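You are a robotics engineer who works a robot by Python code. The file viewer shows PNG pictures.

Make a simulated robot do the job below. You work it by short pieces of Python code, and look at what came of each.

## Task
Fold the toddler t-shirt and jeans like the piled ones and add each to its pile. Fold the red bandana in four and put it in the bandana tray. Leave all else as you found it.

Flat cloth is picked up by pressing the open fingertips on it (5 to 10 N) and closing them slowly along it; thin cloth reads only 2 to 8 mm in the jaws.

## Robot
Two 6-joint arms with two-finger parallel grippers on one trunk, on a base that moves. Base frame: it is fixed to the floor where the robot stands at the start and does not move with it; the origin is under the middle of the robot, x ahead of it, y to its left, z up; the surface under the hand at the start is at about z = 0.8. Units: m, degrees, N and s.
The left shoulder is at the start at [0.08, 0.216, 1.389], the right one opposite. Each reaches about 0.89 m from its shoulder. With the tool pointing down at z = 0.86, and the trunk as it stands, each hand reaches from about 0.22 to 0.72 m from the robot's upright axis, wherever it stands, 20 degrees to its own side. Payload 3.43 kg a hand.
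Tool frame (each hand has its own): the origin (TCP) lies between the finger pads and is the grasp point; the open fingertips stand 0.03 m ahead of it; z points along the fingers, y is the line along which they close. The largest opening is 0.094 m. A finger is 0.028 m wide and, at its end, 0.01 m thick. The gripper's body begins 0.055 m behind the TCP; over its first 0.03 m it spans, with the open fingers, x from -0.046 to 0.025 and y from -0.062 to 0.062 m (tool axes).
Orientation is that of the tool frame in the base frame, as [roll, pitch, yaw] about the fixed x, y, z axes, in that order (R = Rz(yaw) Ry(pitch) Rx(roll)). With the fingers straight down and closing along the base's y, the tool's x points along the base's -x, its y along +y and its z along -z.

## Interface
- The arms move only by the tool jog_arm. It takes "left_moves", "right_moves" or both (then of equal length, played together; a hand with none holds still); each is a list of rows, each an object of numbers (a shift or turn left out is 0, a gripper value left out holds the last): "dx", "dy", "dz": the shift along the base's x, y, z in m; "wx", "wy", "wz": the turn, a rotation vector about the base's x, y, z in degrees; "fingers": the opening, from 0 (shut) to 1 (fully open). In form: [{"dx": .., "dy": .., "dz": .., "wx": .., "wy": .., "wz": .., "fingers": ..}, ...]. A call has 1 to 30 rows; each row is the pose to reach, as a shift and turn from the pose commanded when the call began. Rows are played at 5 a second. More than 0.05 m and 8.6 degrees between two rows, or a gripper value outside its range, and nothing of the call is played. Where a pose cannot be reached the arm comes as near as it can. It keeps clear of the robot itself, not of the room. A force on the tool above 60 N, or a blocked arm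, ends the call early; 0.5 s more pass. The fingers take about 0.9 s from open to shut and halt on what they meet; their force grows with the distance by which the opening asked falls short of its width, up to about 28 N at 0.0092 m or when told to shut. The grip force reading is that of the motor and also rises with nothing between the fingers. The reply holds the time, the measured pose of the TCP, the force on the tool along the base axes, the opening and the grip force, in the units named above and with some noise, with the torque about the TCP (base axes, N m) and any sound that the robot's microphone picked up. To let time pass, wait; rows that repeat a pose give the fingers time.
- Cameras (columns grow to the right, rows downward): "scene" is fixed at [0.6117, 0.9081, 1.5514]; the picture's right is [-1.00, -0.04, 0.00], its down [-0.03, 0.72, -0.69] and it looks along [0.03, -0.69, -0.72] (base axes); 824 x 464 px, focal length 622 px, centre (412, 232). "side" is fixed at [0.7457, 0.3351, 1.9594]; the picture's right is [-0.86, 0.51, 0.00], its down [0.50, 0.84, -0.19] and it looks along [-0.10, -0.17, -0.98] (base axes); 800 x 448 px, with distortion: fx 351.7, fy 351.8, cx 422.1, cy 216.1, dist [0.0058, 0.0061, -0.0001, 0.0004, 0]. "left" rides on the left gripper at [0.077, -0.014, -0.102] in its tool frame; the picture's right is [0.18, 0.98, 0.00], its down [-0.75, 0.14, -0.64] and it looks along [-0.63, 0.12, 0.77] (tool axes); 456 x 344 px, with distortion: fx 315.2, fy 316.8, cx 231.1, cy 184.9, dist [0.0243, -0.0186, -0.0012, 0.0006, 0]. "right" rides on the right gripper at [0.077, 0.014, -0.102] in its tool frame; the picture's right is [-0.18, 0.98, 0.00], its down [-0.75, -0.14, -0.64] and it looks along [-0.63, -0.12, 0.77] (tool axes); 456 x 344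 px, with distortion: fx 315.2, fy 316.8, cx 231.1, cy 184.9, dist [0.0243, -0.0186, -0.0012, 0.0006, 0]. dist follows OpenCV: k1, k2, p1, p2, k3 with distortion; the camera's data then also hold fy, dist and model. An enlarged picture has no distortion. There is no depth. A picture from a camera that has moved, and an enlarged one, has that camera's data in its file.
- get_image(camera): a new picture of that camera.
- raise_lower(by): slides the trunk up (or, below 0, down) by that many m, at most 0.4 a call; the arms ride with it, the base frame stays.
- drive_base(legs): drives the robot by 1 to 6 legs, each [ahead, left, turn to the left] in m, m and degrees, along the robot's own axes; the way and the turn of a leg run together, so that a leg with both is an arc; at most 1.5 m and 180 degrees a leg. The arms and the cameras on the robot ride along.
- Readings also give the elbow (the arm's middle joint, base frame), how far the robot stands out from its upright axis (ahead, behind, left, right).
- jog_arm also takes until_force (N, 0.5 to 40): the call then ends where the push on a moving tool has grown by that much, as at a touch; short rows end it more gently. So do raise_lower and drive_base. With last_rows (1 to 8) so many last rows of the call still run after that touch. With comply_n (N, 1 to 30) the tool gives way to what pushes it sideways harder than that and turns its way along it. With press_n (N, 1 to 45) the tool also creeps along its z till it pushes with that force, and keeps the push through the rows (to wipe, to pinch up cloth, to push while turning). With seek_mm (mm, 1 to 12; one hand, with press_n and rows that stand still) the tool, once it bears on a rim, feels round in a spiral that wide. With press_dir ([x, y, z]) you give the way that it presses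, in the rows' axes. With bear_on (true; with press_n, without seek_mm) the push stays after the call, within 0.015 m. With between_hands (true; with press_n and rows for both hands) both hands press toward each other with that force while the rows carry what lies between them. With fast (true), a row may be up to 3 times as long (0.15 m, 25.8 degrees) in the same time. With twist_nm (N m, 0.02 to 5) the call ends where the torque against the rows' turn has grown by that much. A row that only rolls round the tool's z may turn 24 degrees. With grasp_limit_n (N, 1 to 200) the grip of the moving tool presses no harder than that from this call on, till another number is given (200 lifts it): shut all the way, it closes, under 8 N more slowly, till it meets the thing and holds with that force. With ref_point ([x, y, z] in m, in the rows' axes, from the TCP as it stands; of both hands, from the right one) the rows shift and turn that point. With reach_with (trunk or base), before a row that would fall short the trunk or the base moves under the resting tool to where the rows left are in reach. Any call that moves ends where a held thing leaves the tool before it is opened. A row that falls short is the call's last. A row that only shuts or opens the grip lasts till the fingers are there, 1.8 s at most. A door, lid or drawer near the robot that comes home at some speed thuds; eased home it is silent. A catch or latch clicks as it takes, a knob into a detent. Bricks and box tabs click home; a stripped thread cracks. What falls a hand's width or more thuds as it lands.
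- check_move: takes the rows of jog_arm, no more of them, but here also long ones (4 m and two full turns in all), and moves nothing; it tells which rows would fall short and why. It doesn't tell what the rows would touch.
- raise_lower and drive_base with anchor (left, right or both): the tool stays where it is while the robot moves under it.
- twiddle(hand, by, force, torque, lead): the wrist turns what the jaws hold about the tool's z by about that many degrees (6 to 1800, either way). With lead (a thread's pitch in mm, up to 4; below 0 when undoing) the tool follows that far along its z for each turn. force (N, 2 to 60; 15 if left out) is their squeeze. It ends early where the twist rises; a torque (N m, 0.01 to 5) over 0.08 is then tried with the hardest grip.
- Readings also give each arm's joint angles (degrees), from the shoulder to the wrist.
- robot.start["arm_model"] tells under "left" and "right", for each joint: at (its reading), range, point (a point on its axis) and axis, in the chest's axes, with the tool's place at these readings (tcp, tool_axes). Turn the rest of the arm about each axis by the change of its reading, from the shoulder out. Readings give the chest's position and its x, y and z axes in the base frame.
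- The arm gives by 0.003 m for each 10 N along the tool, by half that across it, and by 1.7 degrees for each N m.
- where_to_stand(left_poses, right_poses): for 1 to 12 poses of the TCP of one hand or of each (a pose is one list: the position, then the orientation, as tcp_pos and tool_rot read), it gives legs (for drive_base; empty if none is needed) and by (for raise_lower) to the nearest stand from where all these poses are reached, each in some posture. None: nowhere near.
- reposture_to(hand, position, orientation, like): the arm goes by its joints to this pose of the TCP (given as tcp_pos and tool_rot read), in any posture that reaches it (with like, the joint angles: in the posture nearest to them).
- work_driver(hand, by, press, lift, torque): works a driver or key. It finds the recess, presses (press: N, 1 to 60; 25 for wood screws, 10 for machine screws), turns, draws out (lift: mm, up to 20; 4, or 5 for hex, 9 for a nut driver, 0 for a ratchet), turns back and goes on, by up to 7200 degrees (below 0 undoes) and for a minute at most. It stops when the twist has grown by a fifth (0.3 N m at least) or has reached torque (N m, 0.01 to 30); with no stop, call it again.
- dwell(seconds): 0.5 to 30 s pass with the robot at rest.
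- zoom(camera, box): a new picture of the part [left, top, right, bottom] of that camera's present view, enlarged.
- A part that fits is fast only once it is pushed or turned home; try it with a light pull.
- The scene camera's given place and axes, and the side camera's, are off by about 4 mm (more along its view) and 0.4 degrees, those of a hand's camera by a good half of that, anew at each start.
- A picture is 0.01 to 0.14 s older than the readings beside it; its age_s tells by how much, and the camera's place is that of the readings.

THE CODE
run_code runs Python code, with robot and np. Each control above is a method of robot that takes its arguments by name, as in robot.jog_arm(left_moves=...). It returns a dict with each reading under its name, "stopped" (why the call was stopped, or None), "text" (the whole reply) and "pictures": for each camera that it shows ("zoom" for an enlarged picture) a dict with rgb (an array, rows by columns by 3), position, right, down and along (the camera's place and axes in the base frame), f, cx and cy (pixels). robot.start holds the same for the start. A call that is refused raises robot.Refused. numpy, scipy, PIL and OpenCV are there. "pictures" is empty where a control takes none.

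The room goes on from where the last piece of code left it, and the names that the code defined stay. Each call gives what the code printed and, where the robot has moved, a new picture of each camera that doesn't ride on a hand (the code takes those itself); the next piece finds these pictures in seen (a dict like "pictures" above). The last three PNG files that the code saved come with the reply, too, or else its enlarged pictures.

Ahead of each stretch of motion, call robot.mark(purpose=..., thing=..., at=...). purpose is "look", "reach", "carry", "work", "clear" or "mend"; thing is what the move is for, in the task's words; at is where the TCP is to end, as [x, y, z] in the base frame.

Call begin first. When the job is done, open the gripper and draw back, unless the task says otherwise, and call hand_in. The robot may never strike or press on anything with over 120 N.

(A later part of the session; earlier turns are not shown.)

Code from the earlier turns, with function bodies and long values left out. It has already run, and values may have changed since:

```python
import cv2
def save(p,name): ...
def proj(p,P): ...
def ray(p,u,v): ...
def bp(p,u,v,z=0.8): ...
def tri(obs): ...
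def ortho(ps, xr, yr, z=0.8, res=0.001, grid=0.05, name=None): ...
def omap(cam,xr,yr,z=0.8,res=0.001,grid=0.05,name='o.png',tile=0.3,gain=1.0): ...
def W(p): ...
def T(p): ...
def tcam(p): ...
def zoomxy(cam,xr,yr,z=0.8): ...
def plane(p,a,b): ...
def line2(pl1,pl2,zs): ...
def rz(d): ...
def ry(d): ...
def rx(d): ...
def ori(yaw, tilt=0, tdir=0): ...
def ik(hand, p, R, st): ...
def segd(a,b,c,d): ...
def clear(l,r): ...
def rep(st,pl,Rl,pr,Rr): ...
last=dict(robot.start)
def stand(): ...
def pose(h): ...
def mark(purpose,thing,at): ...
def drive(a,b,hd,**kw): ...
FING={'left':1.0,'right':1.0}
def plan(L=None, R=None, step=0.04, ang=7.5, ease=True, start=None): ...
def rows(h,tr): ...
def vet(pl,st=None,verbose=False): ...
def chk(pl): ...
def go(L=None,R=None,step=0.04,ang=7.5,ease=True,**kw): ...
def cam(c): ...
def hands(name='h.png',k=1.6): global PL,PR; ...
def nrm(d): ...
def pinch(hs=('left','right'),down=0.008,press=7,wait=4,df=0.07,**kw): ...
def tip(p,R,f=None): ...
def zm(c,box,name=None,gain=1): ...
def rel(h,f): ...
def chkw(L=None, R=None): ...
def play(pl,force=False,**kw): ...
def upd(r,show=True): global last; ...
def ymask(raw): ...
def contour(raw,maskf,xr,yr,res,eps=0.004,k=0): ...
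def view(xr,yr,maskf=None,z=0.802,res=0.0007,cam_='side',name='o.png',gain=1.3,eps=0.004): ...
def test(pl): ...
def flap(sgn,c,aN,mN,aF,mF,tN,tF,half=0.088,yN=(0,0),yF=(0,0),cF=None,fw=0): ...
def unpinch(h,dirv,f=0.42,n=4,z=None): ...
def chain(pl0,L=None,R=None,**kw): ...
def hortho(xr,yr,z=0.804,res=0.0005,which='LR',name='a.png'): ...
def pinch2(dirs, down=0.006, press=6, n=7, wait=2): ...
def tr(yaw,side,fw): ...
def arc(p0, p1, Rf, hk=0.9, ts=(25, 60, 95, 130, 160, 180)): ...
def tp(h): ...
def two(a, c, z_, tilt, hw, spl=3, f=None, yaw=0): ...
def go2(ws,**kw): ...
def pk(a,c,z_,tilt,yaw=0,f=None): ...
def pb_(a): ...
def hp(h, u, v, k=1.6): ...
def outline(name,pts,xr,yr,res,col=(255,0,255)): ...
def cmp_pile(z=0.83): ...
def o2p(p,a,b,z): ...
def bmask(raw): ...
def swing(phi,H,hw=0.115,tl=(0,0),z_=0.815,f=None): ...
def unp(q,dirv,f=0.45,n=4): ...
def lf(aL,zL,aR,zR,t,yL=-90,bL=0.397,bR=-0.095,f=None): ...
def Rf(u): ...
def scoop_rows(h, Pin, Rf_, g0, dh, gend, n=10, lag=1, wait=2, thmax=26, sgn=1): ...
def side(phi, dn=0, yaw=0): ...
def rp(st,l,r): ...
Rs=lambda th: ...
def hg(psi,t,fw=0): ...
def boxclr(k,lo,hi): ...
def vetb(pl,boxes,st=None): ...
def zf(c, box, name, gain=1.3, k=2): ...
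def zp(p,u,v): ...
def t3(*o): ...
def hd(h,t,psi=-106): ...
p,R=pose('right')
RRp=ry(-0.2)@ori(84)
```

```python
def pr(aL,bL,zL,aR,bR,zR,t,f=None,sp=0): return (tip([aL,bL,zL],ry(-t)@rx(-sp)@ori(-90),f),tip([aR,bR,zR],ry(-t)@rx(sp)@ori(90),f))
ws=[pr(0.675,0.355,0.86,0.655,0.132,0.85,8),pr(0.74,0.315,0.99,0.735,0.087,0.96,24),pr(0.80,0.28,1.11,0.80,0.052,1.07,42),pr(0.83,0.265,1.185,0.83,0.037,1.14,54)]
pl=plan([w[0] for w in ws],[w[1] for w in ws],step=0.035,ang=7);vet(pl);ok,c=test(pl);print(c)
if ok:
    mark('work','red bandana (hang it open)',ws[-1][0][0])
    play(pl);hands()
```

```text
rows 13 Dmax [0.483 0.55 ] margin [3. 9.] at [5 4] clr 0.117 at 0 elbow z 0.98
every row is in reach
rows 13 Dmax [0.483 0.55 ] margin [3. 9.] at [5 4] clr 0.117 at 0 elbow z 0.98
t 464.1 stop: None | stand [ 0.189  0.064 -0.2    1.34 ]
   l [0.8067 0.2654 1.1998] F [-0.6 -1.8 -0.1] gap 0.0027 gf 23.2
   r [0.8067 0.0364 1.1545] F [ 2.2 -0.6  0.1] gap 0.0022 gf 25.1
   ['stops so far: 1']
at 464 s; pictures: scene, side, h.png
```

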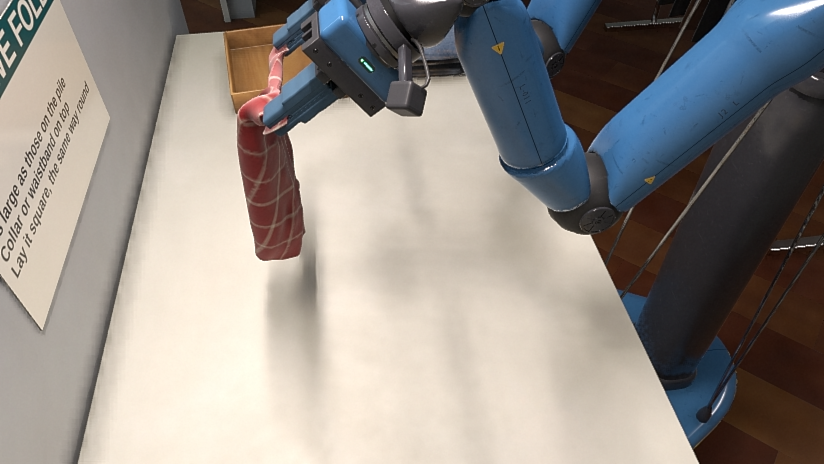

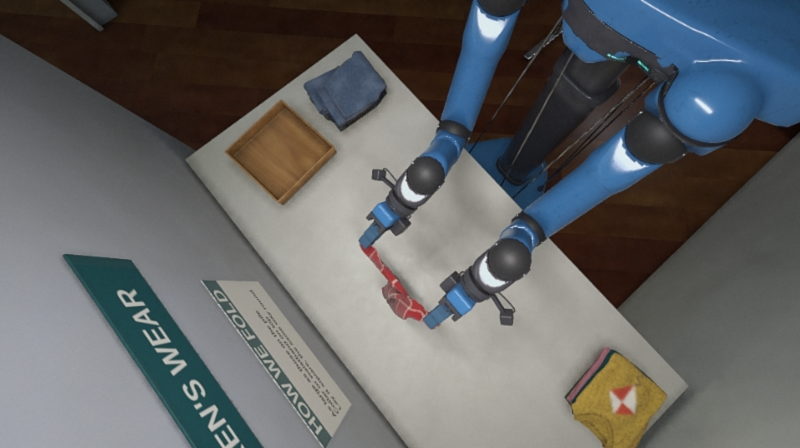

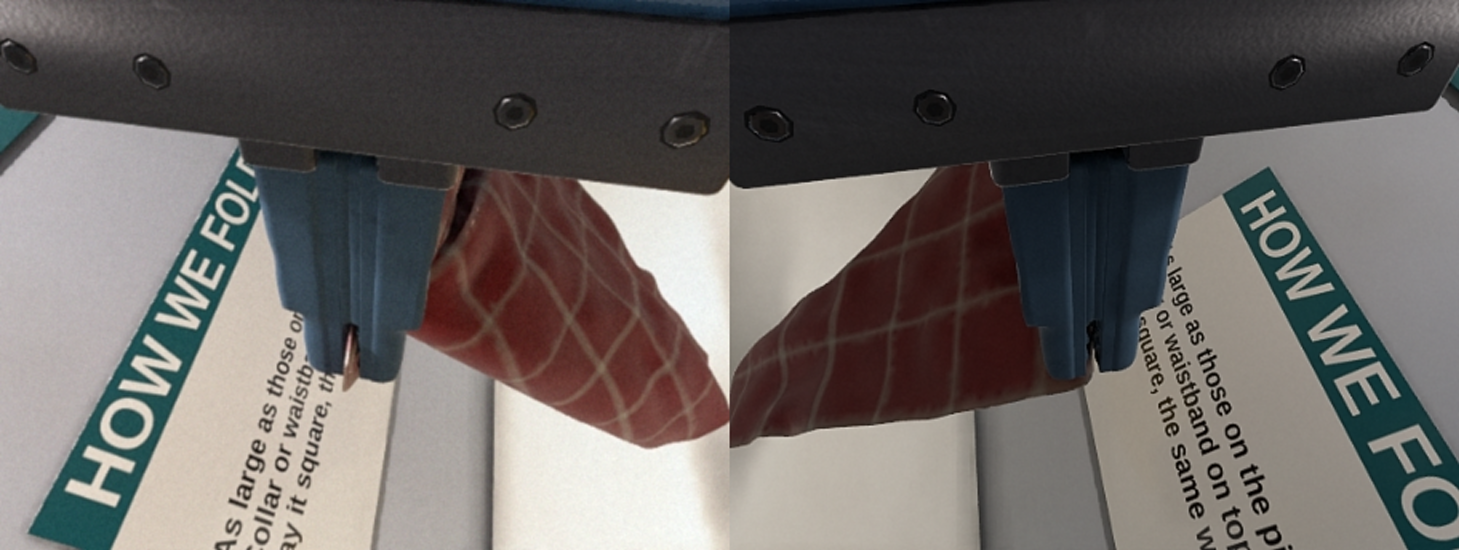

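```python
B2=zm('side',(345,235,455,335),'z1.png',gain=1.5);B1=zm('scene',(150,30,420,280),'z2.png',gain=1.1)
ZL=zf('left',(230,90,456,300),'z3.png',gain=1.5)
```

```text
at 466 s; pictures: z1.png, z2.png, z3.png
```

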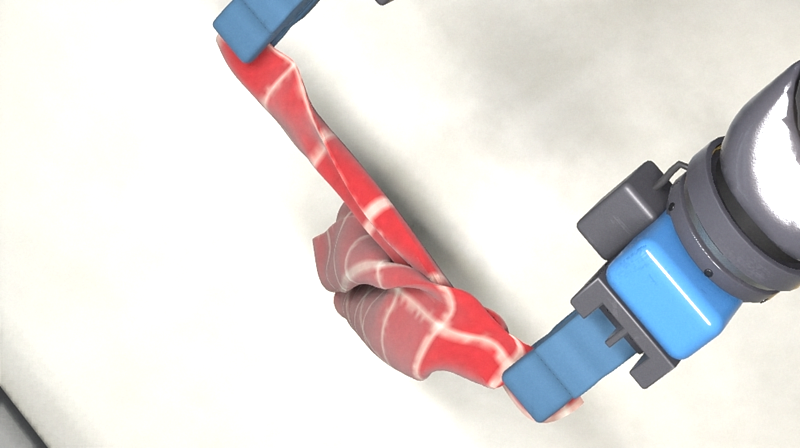

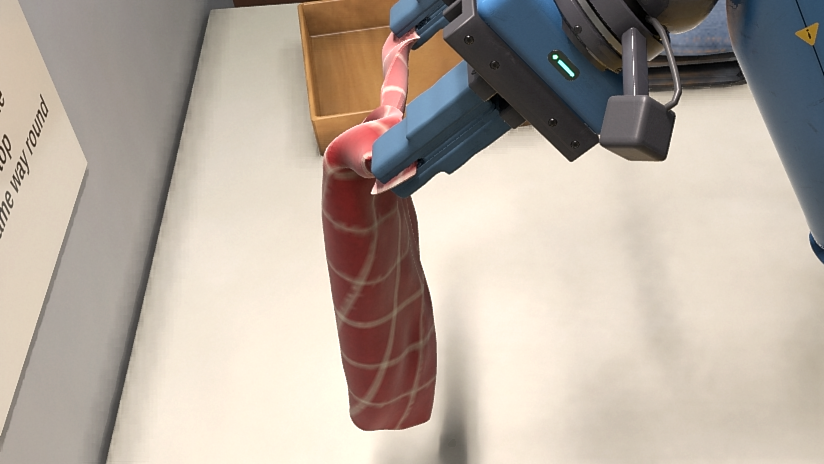

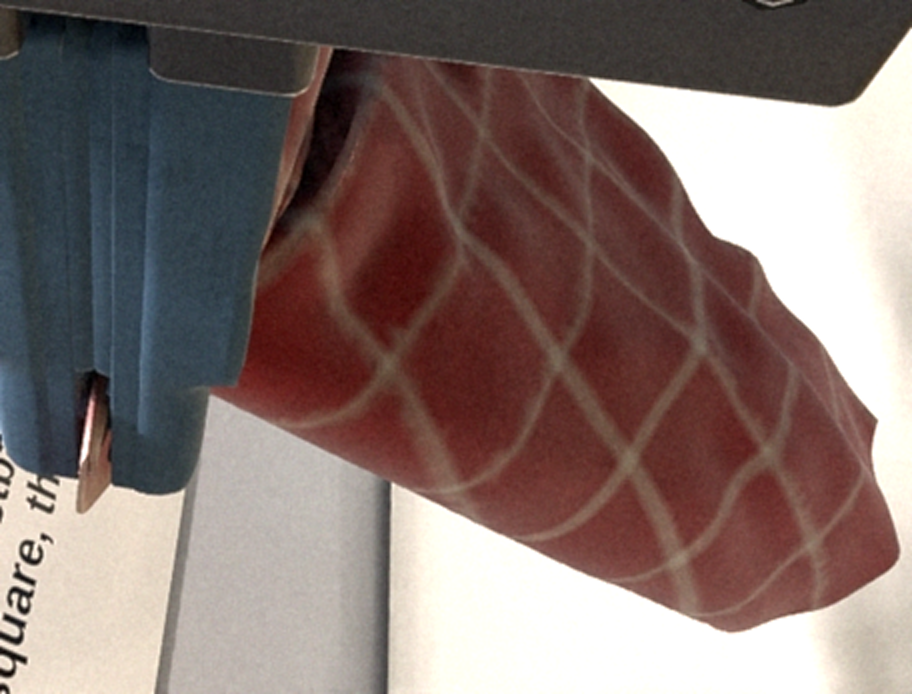

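```python
def pr2(L,R,t,yaw=0,f=None): return (tip(L,rz(yaw)@ry(-t)@ori(-90),f),tip(R,rz(yaw)@ry(-t)@ori(90),f))
ws=[pr2([0.835,0.325,1.15],[0.86,0.10,1.105],50,5),pr2([0.75,0.315,1.07],[0.79,0.088,1.025],40,10),pr2([0.63,0.285,0.965],[0.685,0.06,0.92],28,14),pr2([0.535,0.255,0.87],[0.595,0.033,0.825],22,15)]
pl=plan([w[0] for w in ws],[w[1] for w in ws],step=0.035,ang=7);vet(pl);ok,c=test(pl);print(c)
print([round(float(np.linalg.norm((a[0]+0.03*a[1][:,2])-(b[0]+0.03*b[1][:,2]))),3) for a,b in zip(pl['left'],pl['right'])])
l=tip([0.825,0.125,0.802],ori(15));r_=tip([0.545,0.05,0.802],ori(15));rep(stand(),l[0],l[1],r_[0],r_[1])
```

```text
rows 15 Dmax [0.391 0.484] margin [ 6. 19.] at [7 9] clr 0.133 at 1 elbow z 0.98
every row is in reach
[0.232, 0.231, 0.231, 0.232, 0.233, 0.235, 0.236, 0.236, 0.236, 0.236, 0.236, 0.236, 0.235, 0.235, 0.234]
L [-15.  40.  48.   0. -88.  31.] D0.652 R [ -36.   -1.  109.   -0. -107.   21.] D0.458 clr 0.056
at 466 s; pictures: scene, side
```

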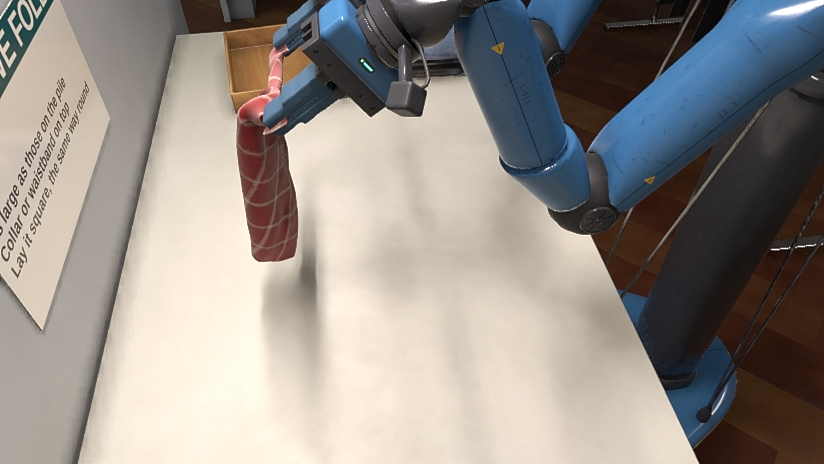

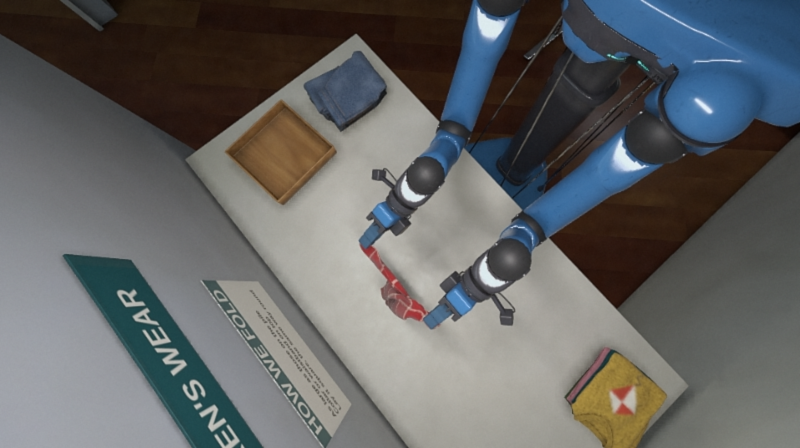

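```python
print(stand())
for h in ('left','right'): print(h, tp(h), FING[h])
```

```text
(np.float64(0.1887813363135673), np.float64(0.06397645707339374), np.float64(-0.20000000000000107), np.float64(1.3404))
left [0.83080792 0.26531835 1.18199743] 0.0
right [0.83095611 0.03634852 1.13682414] 0.0
at 466 s; pictures: none, as the robot has not moved
```

```python
print(stand())
for h in ('left','right'): print(h, tp(h), FING[h])
for w in ws: print([ (np.round(q[0]+0.03*q[1][:,2],3).tolist(), np.round(q[1][:,2],2).tolist()) for q in w])
print(len(pl['left']))
hands('h.png')
sc=cam('scene'); save(cv2.resize(sc['rgb'],None,fx=1.5,fy=1.5,interpolation=cv2.INTER_CUBIC),'sc.png')
sd=cam('side'); save(cv2.resize(sd['rgb'],None,fx=1.5,fy=1.5,interpolation=cv2.INTER_CUBIC),'sd.png')
```

```text
(np.float64(0.1887813363135673), np.float64(0.06397645707339374), np.float64(-0.20000000000000107), np.float64(1.3404))
left [0.83080792 0.26531835 1.18199743] 0.0
right [0.83095611 0.03634852 1.13682414] 0.0
[([0.835, 0.325, 1.15], [0.76, 0.07, -0.64]), ([0.86, 0.1, 1.105], [0.76, 0.07, -0.64])]
[([0.75, 0.315, 1.07], [0.63, 0.11, -0.77]), ([0.79, 0.088, 1.025], [0.63, 0.11, -0.77])]
[([0.63, 0.285, 0.965], [0.46, 0.11, -0.88]), ([0.685, 0.06, 0.92], [0.46, 0.11, -0.88])]
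[([0.535, 0.255, 0.87], [0.36, 0.1, -0.93]), ([0.595, 0.033, 0.825], [0.36, 0.1, -0.93])]
15
at 466 s; pictures: h.png, sc.png, sd.png
```

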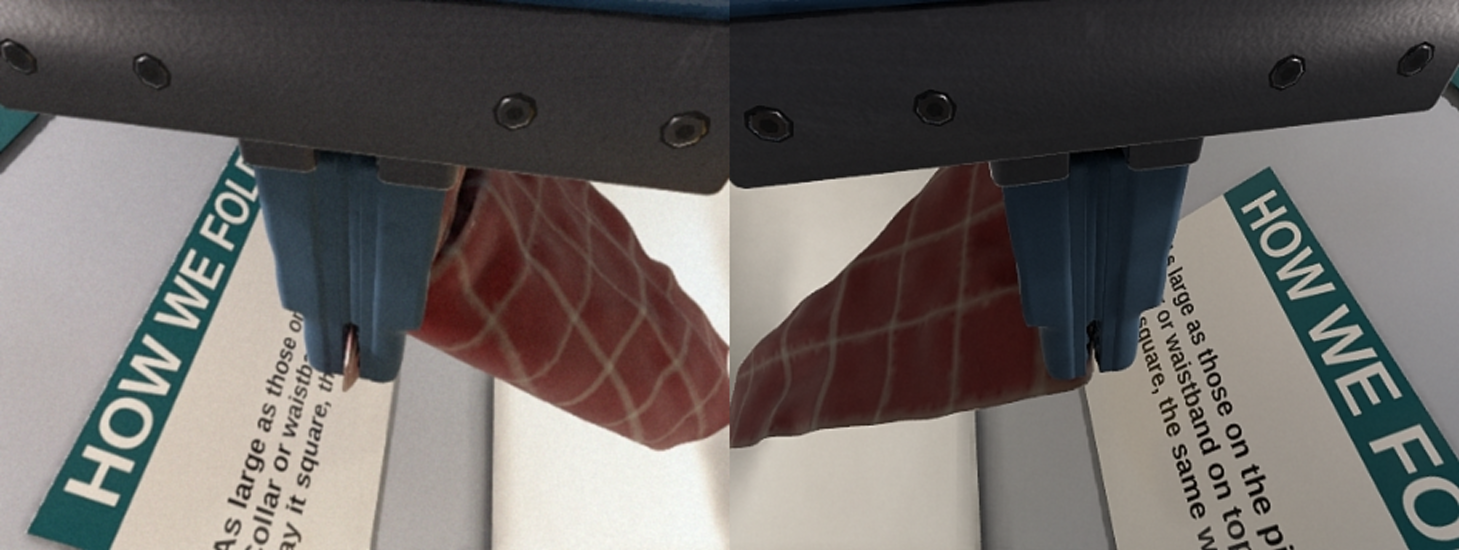

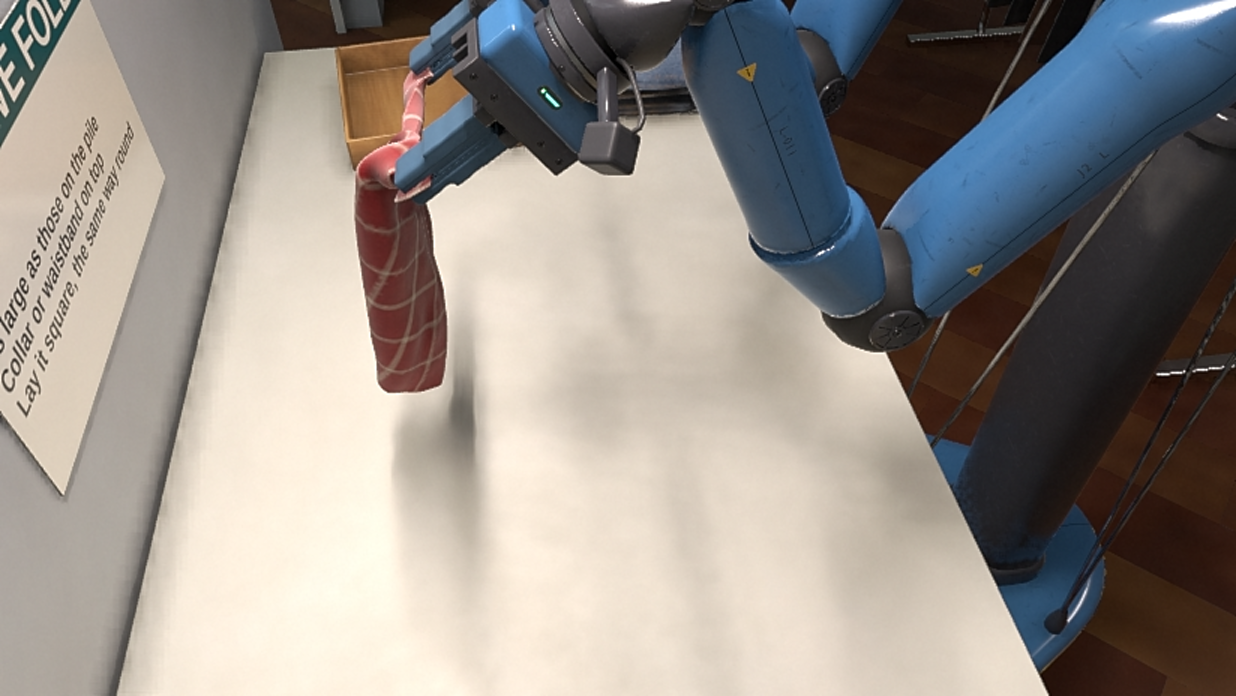

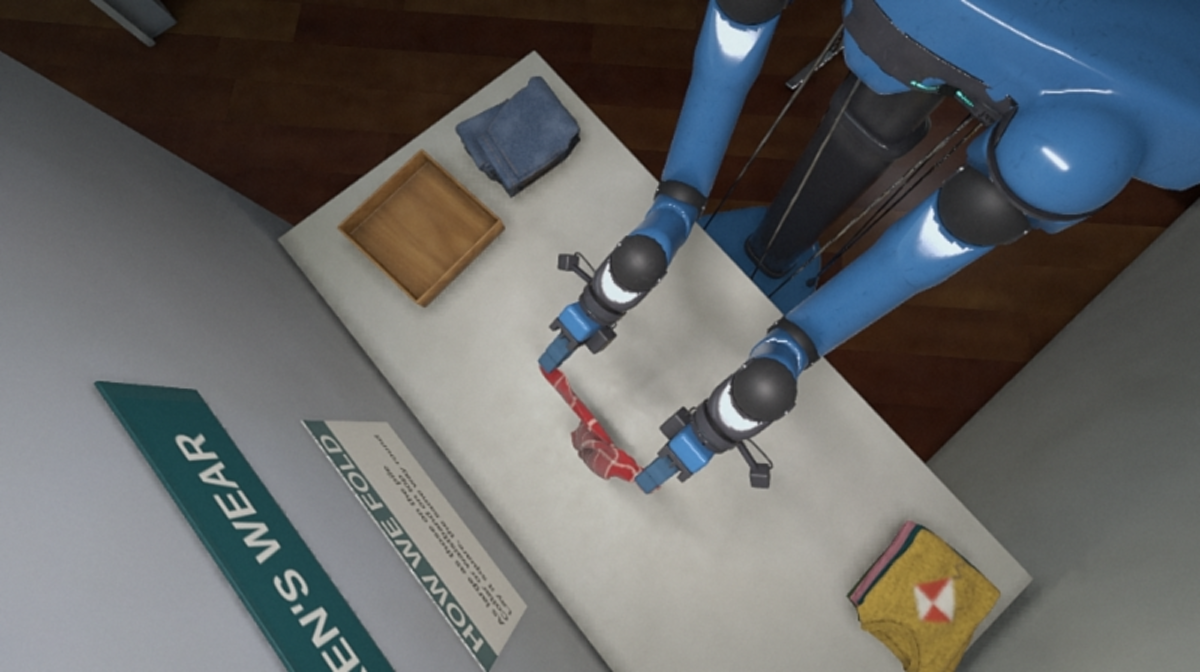

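```python
mark('work','red bandana',[0.595,0.033,0.85])
r=play(pl)
for h in ('left','right'): print(h, tp(h))
hands('h.png')
raw=view((0.42,1.0),(-0.15,0.45),None,0.803,0.0007,'side','o.png',1.3)
raw=view((0.42,1.0),(-0.15,0.45),None,0.803,0.0007,'scene','o2.png',1.0)
```

```text
rows 15 Dmax [0.391 0.484] margin [ 6. 19.] at [7 9] clr 0.133 at 1 elbow z 0.98
t 469.8 stop: None | stand [ 0.189  0.064 -0.2    1.34 ]
   l [0.5239 0.2517 0.898 ] F [ 0.3 -0.6 -1.7] gap 0.0027 gf 23.1
   r [0.584  0.0308 0.8518] F [1.8 0.1 1.3] gap 0.0022 gf 24.1
   ['stops so far: 1']
left [0.53492451 0.25485776 0.87026429]
right [0.5950585  0.03372363 0.82406366]
at 470 s; pictures: scene, side, h.png, o.png, o2.png
```

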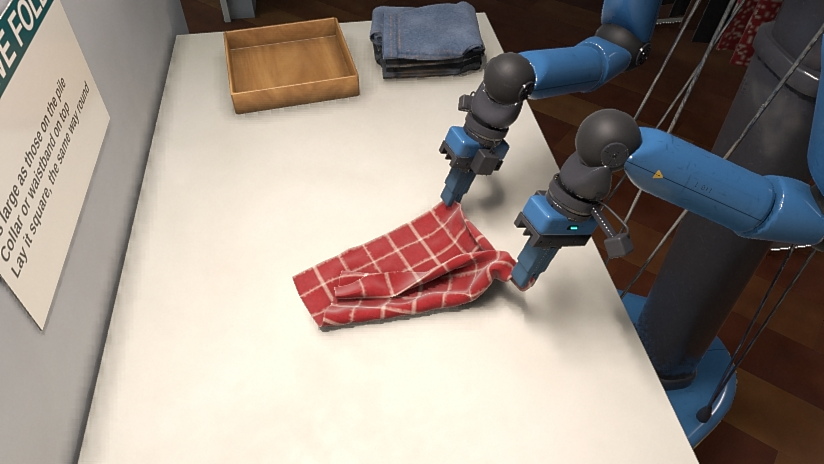

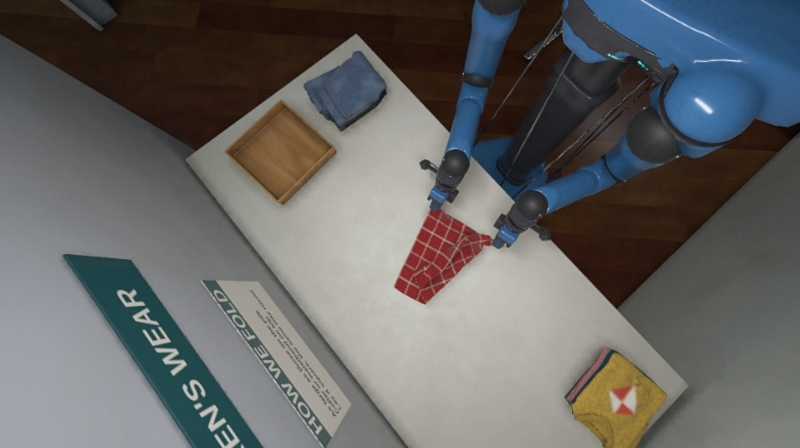

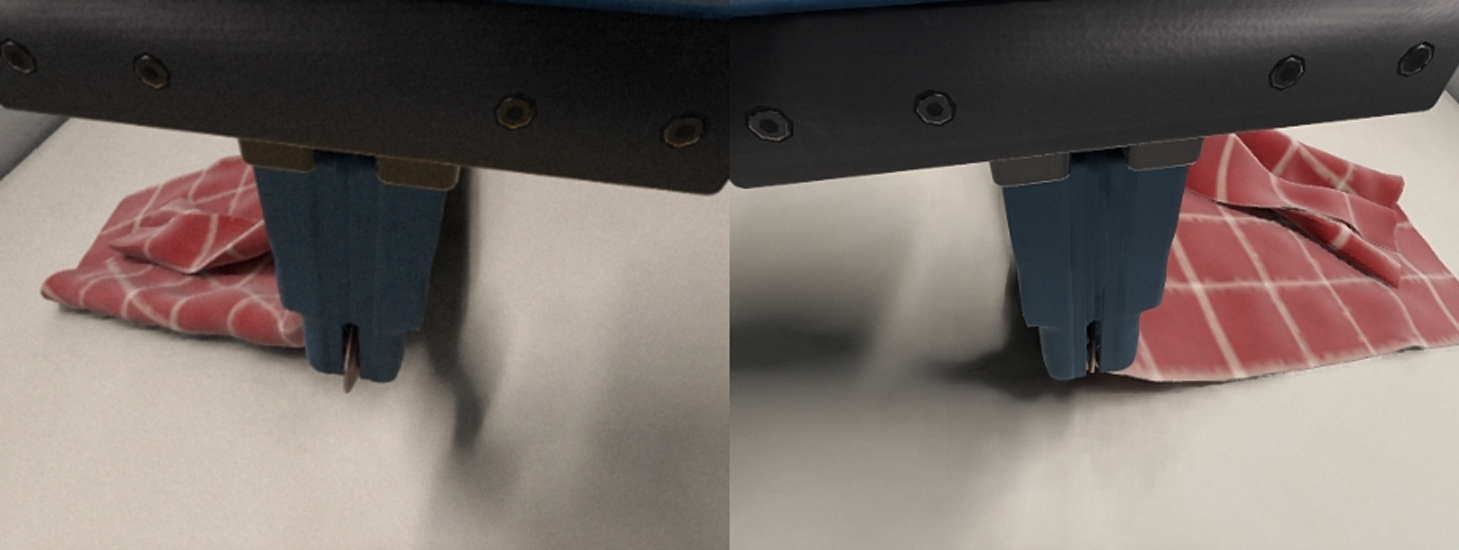

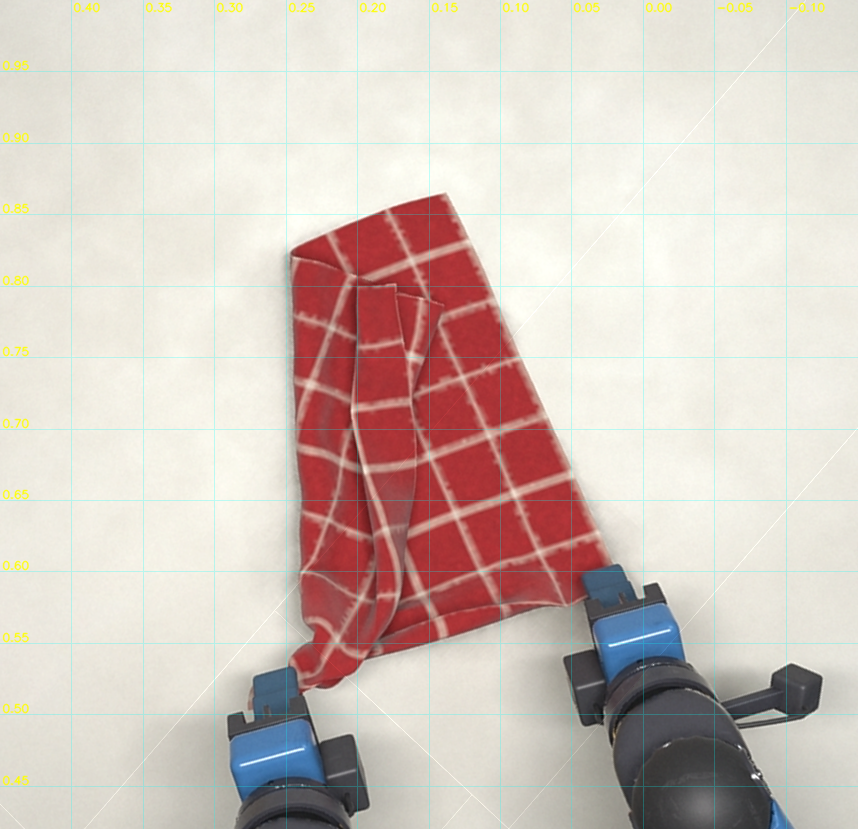

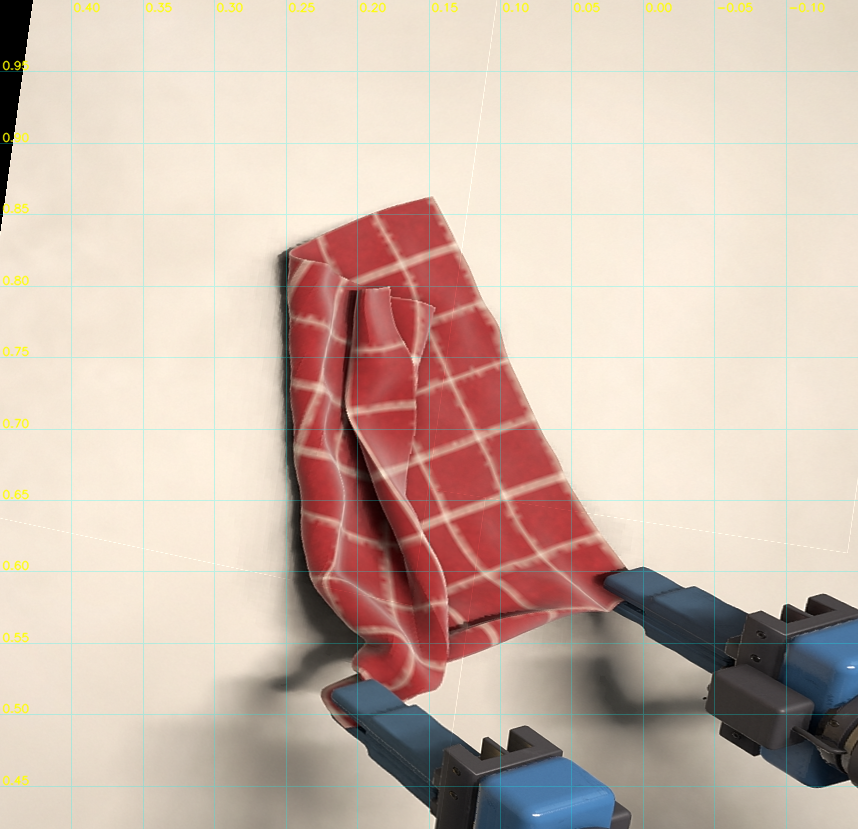

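```python
zm('scene',[380,170,560,310],'z1.png')
zm('side',[400,185,520,275],'z2.png',1.4)
```

```text
at 470 s; pictures: z1.png, z2.png
```

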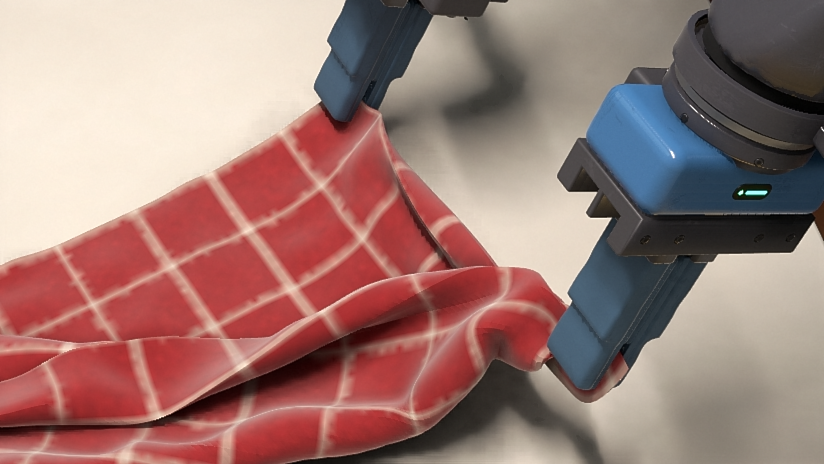

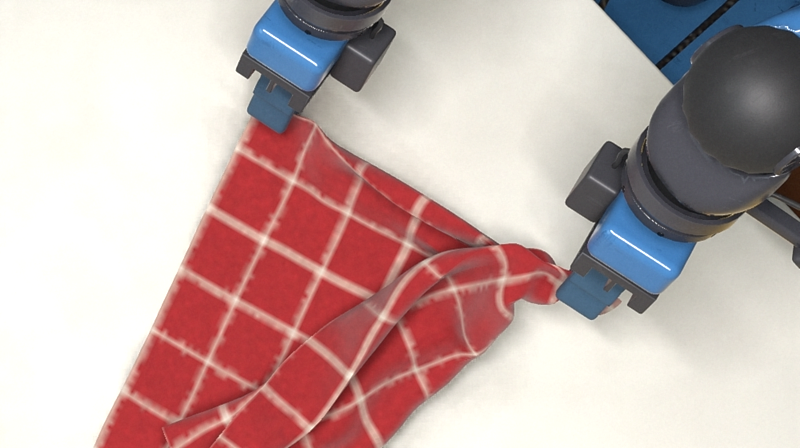

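```python
p=zf('right',(160,170,340,290),'z1.png',1.4,2)
p=zf('left',(130,160,290,280),'z2.png',1.4,2)
print(pose('right'))
```

```text
(array([0.58401363, 0.03077297, 0.8518    ]), array([[ 0.26218878, -0.89202779,  0.36816228],
       [-0.96501502, -0.24304779,  0.09835534],
       [ 0.00174533, -0.3810698 , -0.92454463]]))
at 470 s; pictures: z1.png, z2.png
```

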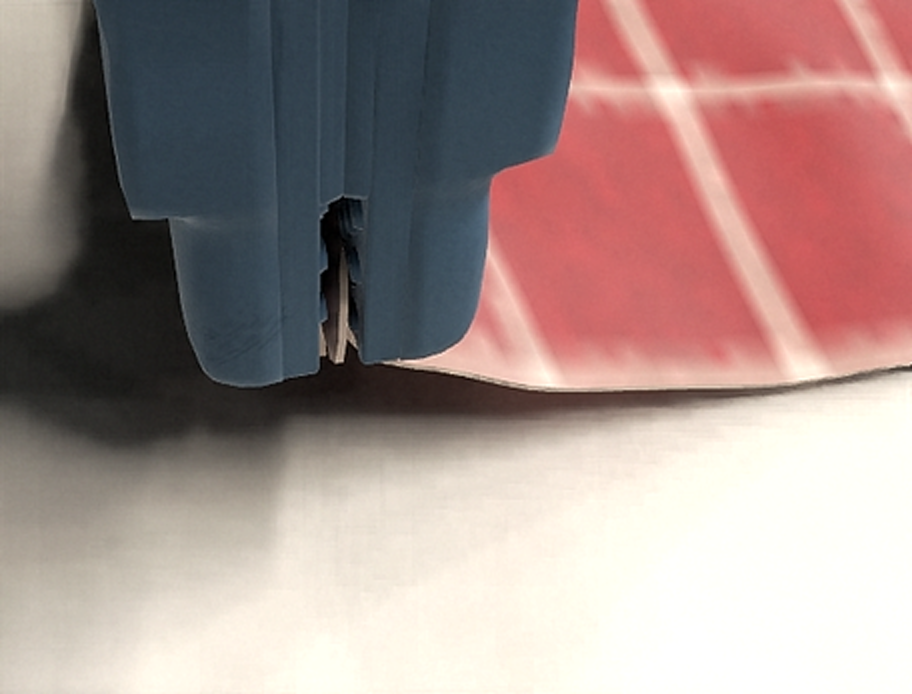

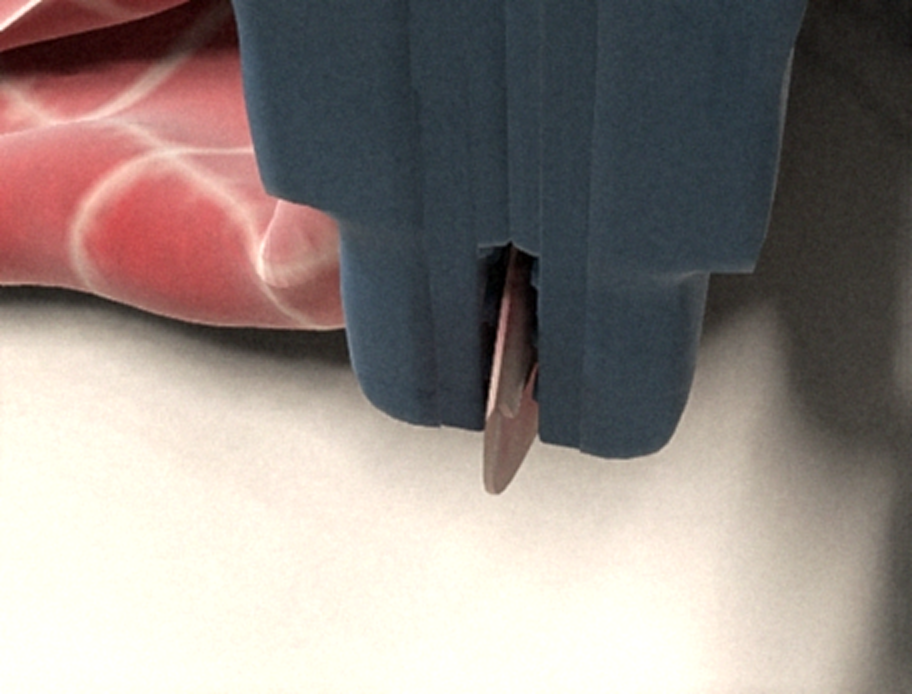

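```python
st=stand()
eu=np.array([-0.914,-0.407,0]);ev=np.array([-0.407,0.914,0])
K2=np.array([0.863,0.142,0.802]);K0=K2+0.34*eu
pL=K2+0.014*eu+0.031*ev;pR=K0-0.014*eu+0.031*ev
print(pL,pR)
def pairw(c,yaw,z,t,d=0.305,lf=0,td=0):
    # c: middle of the pair; yaw of the closing line (24 at the pinch, 90 at the end)
    e=np.array([np.cos(np.radians(yaw)),np.sin(np.radians(yaw)),0]);c=np.array([c[0],c[1],z])
    return (tip(c+e*d/2,ori(yaw-180*lf,t,td)),tip(c-e*d/2,ori(yaw,t,td)))
for lf in (0,1):
    print('flip',lf)
    for c,yaw,z,t in [((0.70,0.10),24,0.80,0),((0.70,0.10),35,0.88,5),((0.70,0.10),55,0.98,20),((0.72,0.10),75,1.08,38),((0.74,0.1),90,1.15,48),((0.70,0.1),90,1.12,45),((0.66,0.1),90,1.12,50),((0.82,0.1),90,1.04,45),((0.92,0.1),90,0.94,45),((0.84,0.1),90,0.88,45),((0.76,0.1),90,0.82,50),((0.70,0.1),90,0.82,55)]:
        l,r_=pairw(c,yaw,z,t,lf=lf);print(c,yaw,z,t,end=' ');rep(st,l[0],l[1],r_[0],r_[1])
print(ik('left',*pose('left'),st)['q'],ik('right',*pose('right'),st)['q'])
```

```text
[0.837587 0.164636 0.802   ] [0.552419 0.037652 0.802   ]
flip 0
(0.7, 0.1) 24 0.8 0 L [-11.  41.  45.   0. -86.  36.] D0.657 R [ -33.   -0.  107.   -0. -107.    9.] D0.464 clr 0.087 
(0.7, 0.1) 35 0.88 5 L [ -10.   33.   74.   -1. -102.   45.] D0.588 R [ -30.    1.  121.   -3. -117.   -7.] D0.401 clr 0.119 BAD
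(0.7, 0.1) 55 0.98 20 L [  -7.   23.  108.   -3. -111.   61.] D0.463 R [ -26.    4.  136.  -10. -121.  -36.] D0.325 clr 0.148 BAD
(0.72, 0.1) 75 1.08 38 L [  -5.   19.  130.   -4. -112.   78.] D0.355 R [ -22.   13.  141.  -15. -117.  -65.] D0.297 clr 0.148 BAD
(0.74, 0.1) 90 1.15 48 L [  -5.   21.  141.   -4. -114.   92.] D0.299 R [ -19.   23.  138.  -15. -113.  -83.] D0.315 clr 0.148 BAD
(0.7, 0.1) 90 1.12 45 L [  -6.   14.  146.   -5. -116.   92.] D0.271 R [ -21.   16.  143.  -16. -115.  -82.] D0.289 clr 0.148 BAD
(0.66, 0.1) 90 1.12 50 L [  -7.    6.  155.   -6. -111.   93.] D0.223 R [ -25.    8.  151.  -20. -111.  -81.] D0.244 clr 0.148 BAD
(0.82, 0.1) 90 1.04 45 L [ -4.  16. 120.  -3. -91.  93.] D0.408 R [-15.  18. 117. -10. -91. -80.] D0.421 clr 0.148 
(0.92, 0.1) 90 0.94 45 L [ -3.  23.  89.  -2. -67.  93.] D0.539 R [-12.  25.  86.  -9. -67. -78.] D0.549 clr 0.148 
(0.84, 0.1) 90 0.88 45 L [ -4.   9.  99.  -3. -62.  94.] D0.501 R [-14.  11.  96. -11. -63. -75.] D0.511 clr 0.148 
(0.76, 0.1) 90 0.82 50 L [ -5.  -7. 103.  -5. -46.  97.] D0.483 R [-18.  -5. 100. -18. -49. -66.] D0.494 clr 0.148 
(0.7, 0.1) 90 0.82 55 L [ -6. -18. 110.  -9. -37. 101.] D0.454 R [-23. -15. 107. -28. -43. -56.] D0.465 clr 0.148 
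flip 1
(0.7, 0.1) 24 0.8 0 L [ -11.   41.   45.    0.  -86. -144.] D0.657 R [ -33.   -0.  107.   -0. -107.    9.] D0.464 clr 0.087 
(0.7, 0.1) 35 0.88 5 L [ -10.   33.   74.   -1. -102. -135.] D0.588 R [ -30.    1.  121.   -3. -117.   -7.] D0.401 clr 0.119 BAD
(0.7, 0.1) 55 0.98 20 L [  -7.   23.  108.   -3. -111. -119.] D0.463 R [ -26.    4.  136.  -10. -121.  -36.] D0.325 clr 0.171 BAD
(0.72, 0.1) 75 1.08 38 L [  -5.   19.  130.   -4. -112. -102.] D0.355 R [ -22.   13.  141.  -15. -117.  -65.] D0.297 clr 0.203 BAD
(0.74, 0.1) 90 1.15 48 L [  -5.   21.  141.   -4. -114.  -88.] D0.299 R [ -19.   23.  138.  -15. -113.  -83.] D0.315 clr 0.209 BAD
(0.7, 0.1) 90 1.12 45 L [  -6.   14.  146.   -5. -116.  -88.] D0.271 R [ -21.   16.  143.  -16. -115.  -82.] D0.289 clr 0.209 BAD
(0.66, 0.1) 90 1.12 50 L [  -7.    6.  155.   -6. -111.  -87.] D0.223 R [ -25.    8.  151.  -20. -111.  -81.] D0.244 clr 0.209 BAD
(0.82, 0.1) 90 1.04 45 L [ -4.  16. 120.  -3. -91. -87.] D0.408 R [-15.  18. 117. -10. -91. -80.] D0.421 clr 0.209 
(0.92, 0.1) 90 0.94 45 L [ -3.  23.  89.  -2. -67. -87.] D0.539 R [-12.  25.  86.  -9. -67. -78.] D0.549 clr 0.209 
(0.84, 0.1) 90 0.88 45 L [ -4.   9.  99.  -3. -62. -86.] D0.501 R [-14.  11.  96. -11. -63. -75.] D0.511 clr 0.209 
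(0.76, 0.1) 90 0.82 50 L [ -5.  -7. 103.  -5. -46. -83.] D0.483 R [-18.  -5. 100. -18. -49. -66.] D0.494 clr 0.209 
(0.7, 0.1) 90 0.82 55 L [ -6. -18. 110.  -9. -37. -79.] D0.454 R [-23. -15. 107. -28. -43. -56.] D0.465 clr 0.209 
[-15.17632648 -25.11205714 138.28730406 -11.52689713 -93.74125947 -62.23335807] [-34.22429522  -9.4084029  117.69191255  -7.16079997 -87.02288524 -72.16705081]
at 470 s; pictures: none, as the robot has not moved
```

```python
ws=[(tip([0.525,0.262,0.835],rz(15)@ry(-14)@ori(-90),0),tip([0.587,0.030,0.808],rz(15)@ry(-12)@ori(90),0))]
pl=plan([w[0] for w in ws],[w[1] for w in ws],step=0.015,ang=4)
# open in place on the table, then away
for f in (0.2,0.4,0.59,0.59):
    for h in pl: pl[h].append((pl[h][-1][0],pl[h][-1][1],f))
mark('clear','red bandana',[0.587,0.030,0.84])
r=play(pl)
L=[tip([0.53,0.275,0.90],ori(-85,14,0),0.59),tip([0.68,0.24,0.93],ori(-120,10,0),0.57),tip([0.835,0.165,0.875],ori(-156,4,24),0.55)]
R=[tip([0.585,0.028,0.85],ori(100,12,0),0.59),tip([0.57,0.03,0.875],ori(60,12,0),0.57),tip([0.555,0.037,0.865],ori(24,8,24),0.55)]
pl=plan(L,R);print(vet(pl),test(pl)[0])
```

```text
rows 8 Dmax [0.344 0.441] margin [10. 19.] at [0 3] clr 0.135 at 0 elbow z 0.98
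t 472.3 stop: None | stand [ 0.188  0.064 -0.2    1.34 ]
   l [0.5179 0.2607 0.8641] F [-0.1 -0.5  0. ] gap 0.0556 gf 0.0
   r [0.5809 0.0277 0.8373] F [1.9 0.8 1.2] gap 0.0552 gf 0.0
   ['stops so far: 1']
rows 13 Dmax [0.61  0.431] margin [-4.  3.] at [ 5 10] clr 0.097 at 12 elbow z 0.98
False False
at 472 s; pictures: scene, side
```

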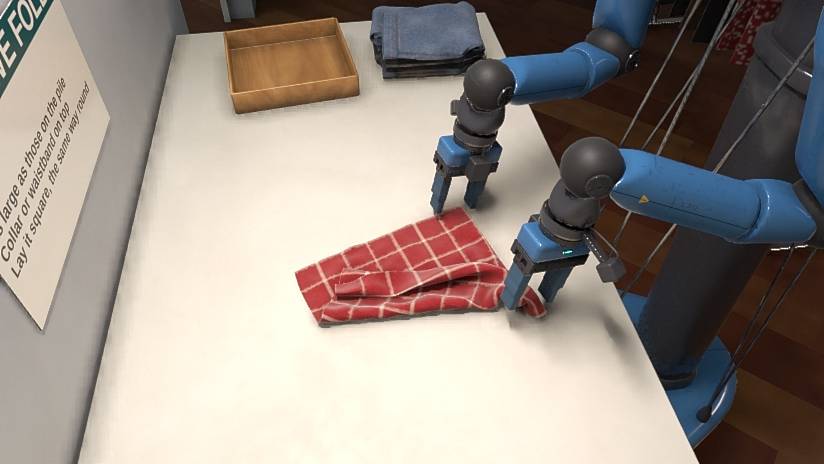

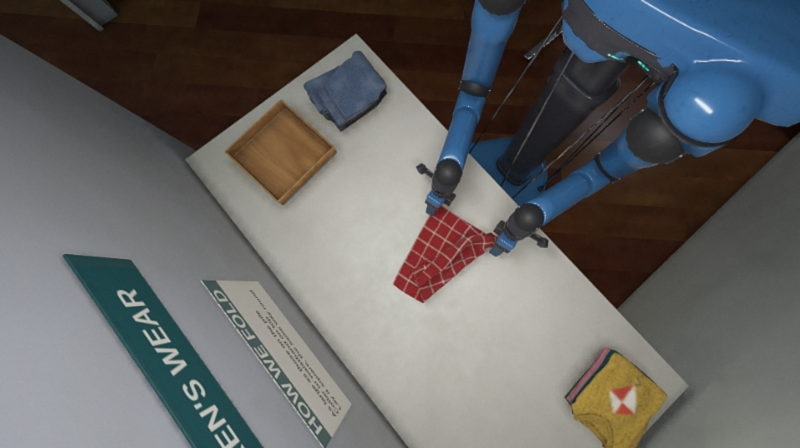

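```python
zm('scene',[380,170,560,310],'z1.png')
PR=cam('right');PL=cam('left')
p=zf('right',(110,130,380,320),'z2.png',1.3,2)
raw=view((0.46,0.92),(-0.08,0.34),None,0.803,0.0005,'side','o.png',1.3)
```

```text
at 472 s; pictures: z1.png, z2.png, o.png
```

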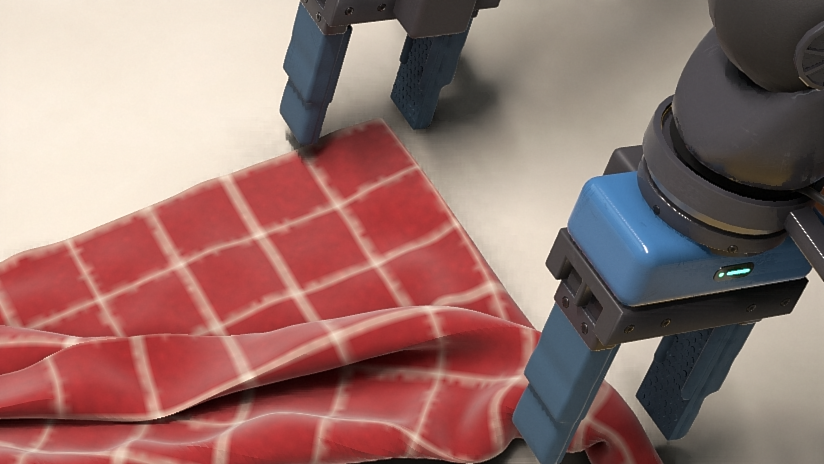

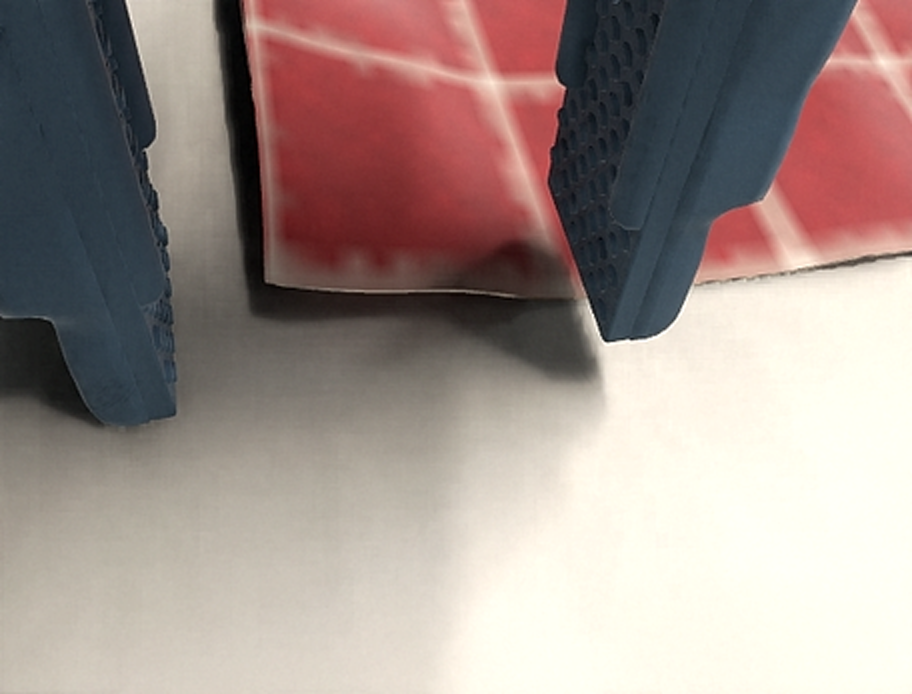

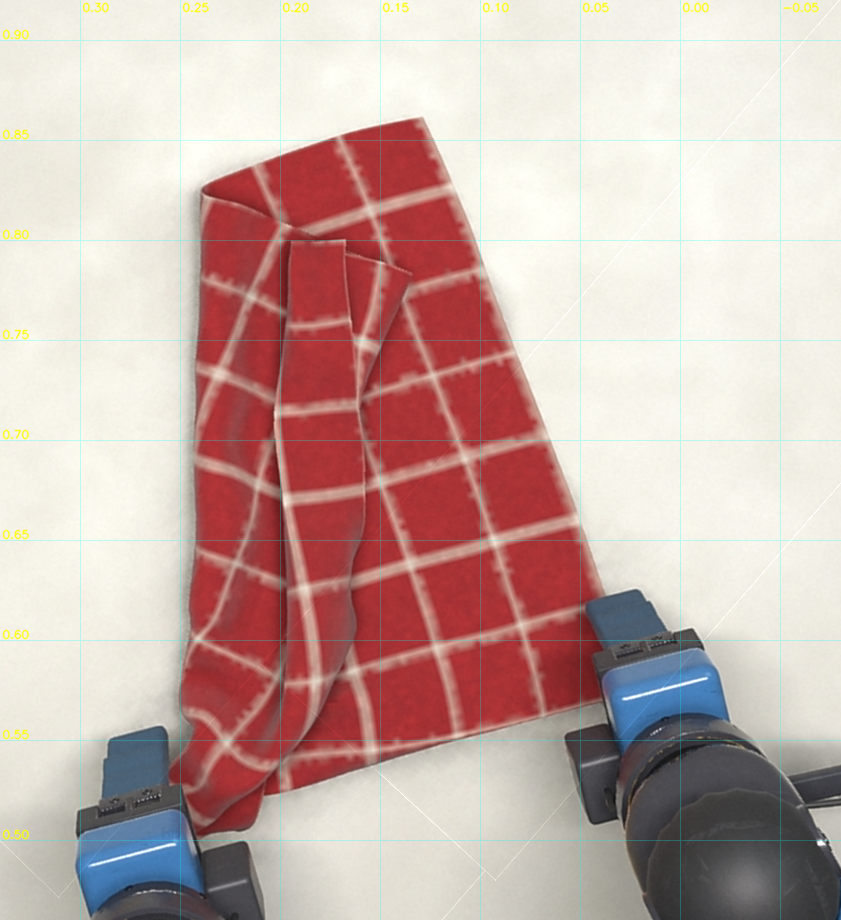

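```python
p=zf('right',(170,215,260,285),'z1.png',2.0,2)
zm('scene',[440,195,510,265],'z2.png',1.2)
zm('side',[430,200,510,260],'z3.png',1.5)
```

```text
at 472 s; pictures: z1.png, z2.png, z3.png
```

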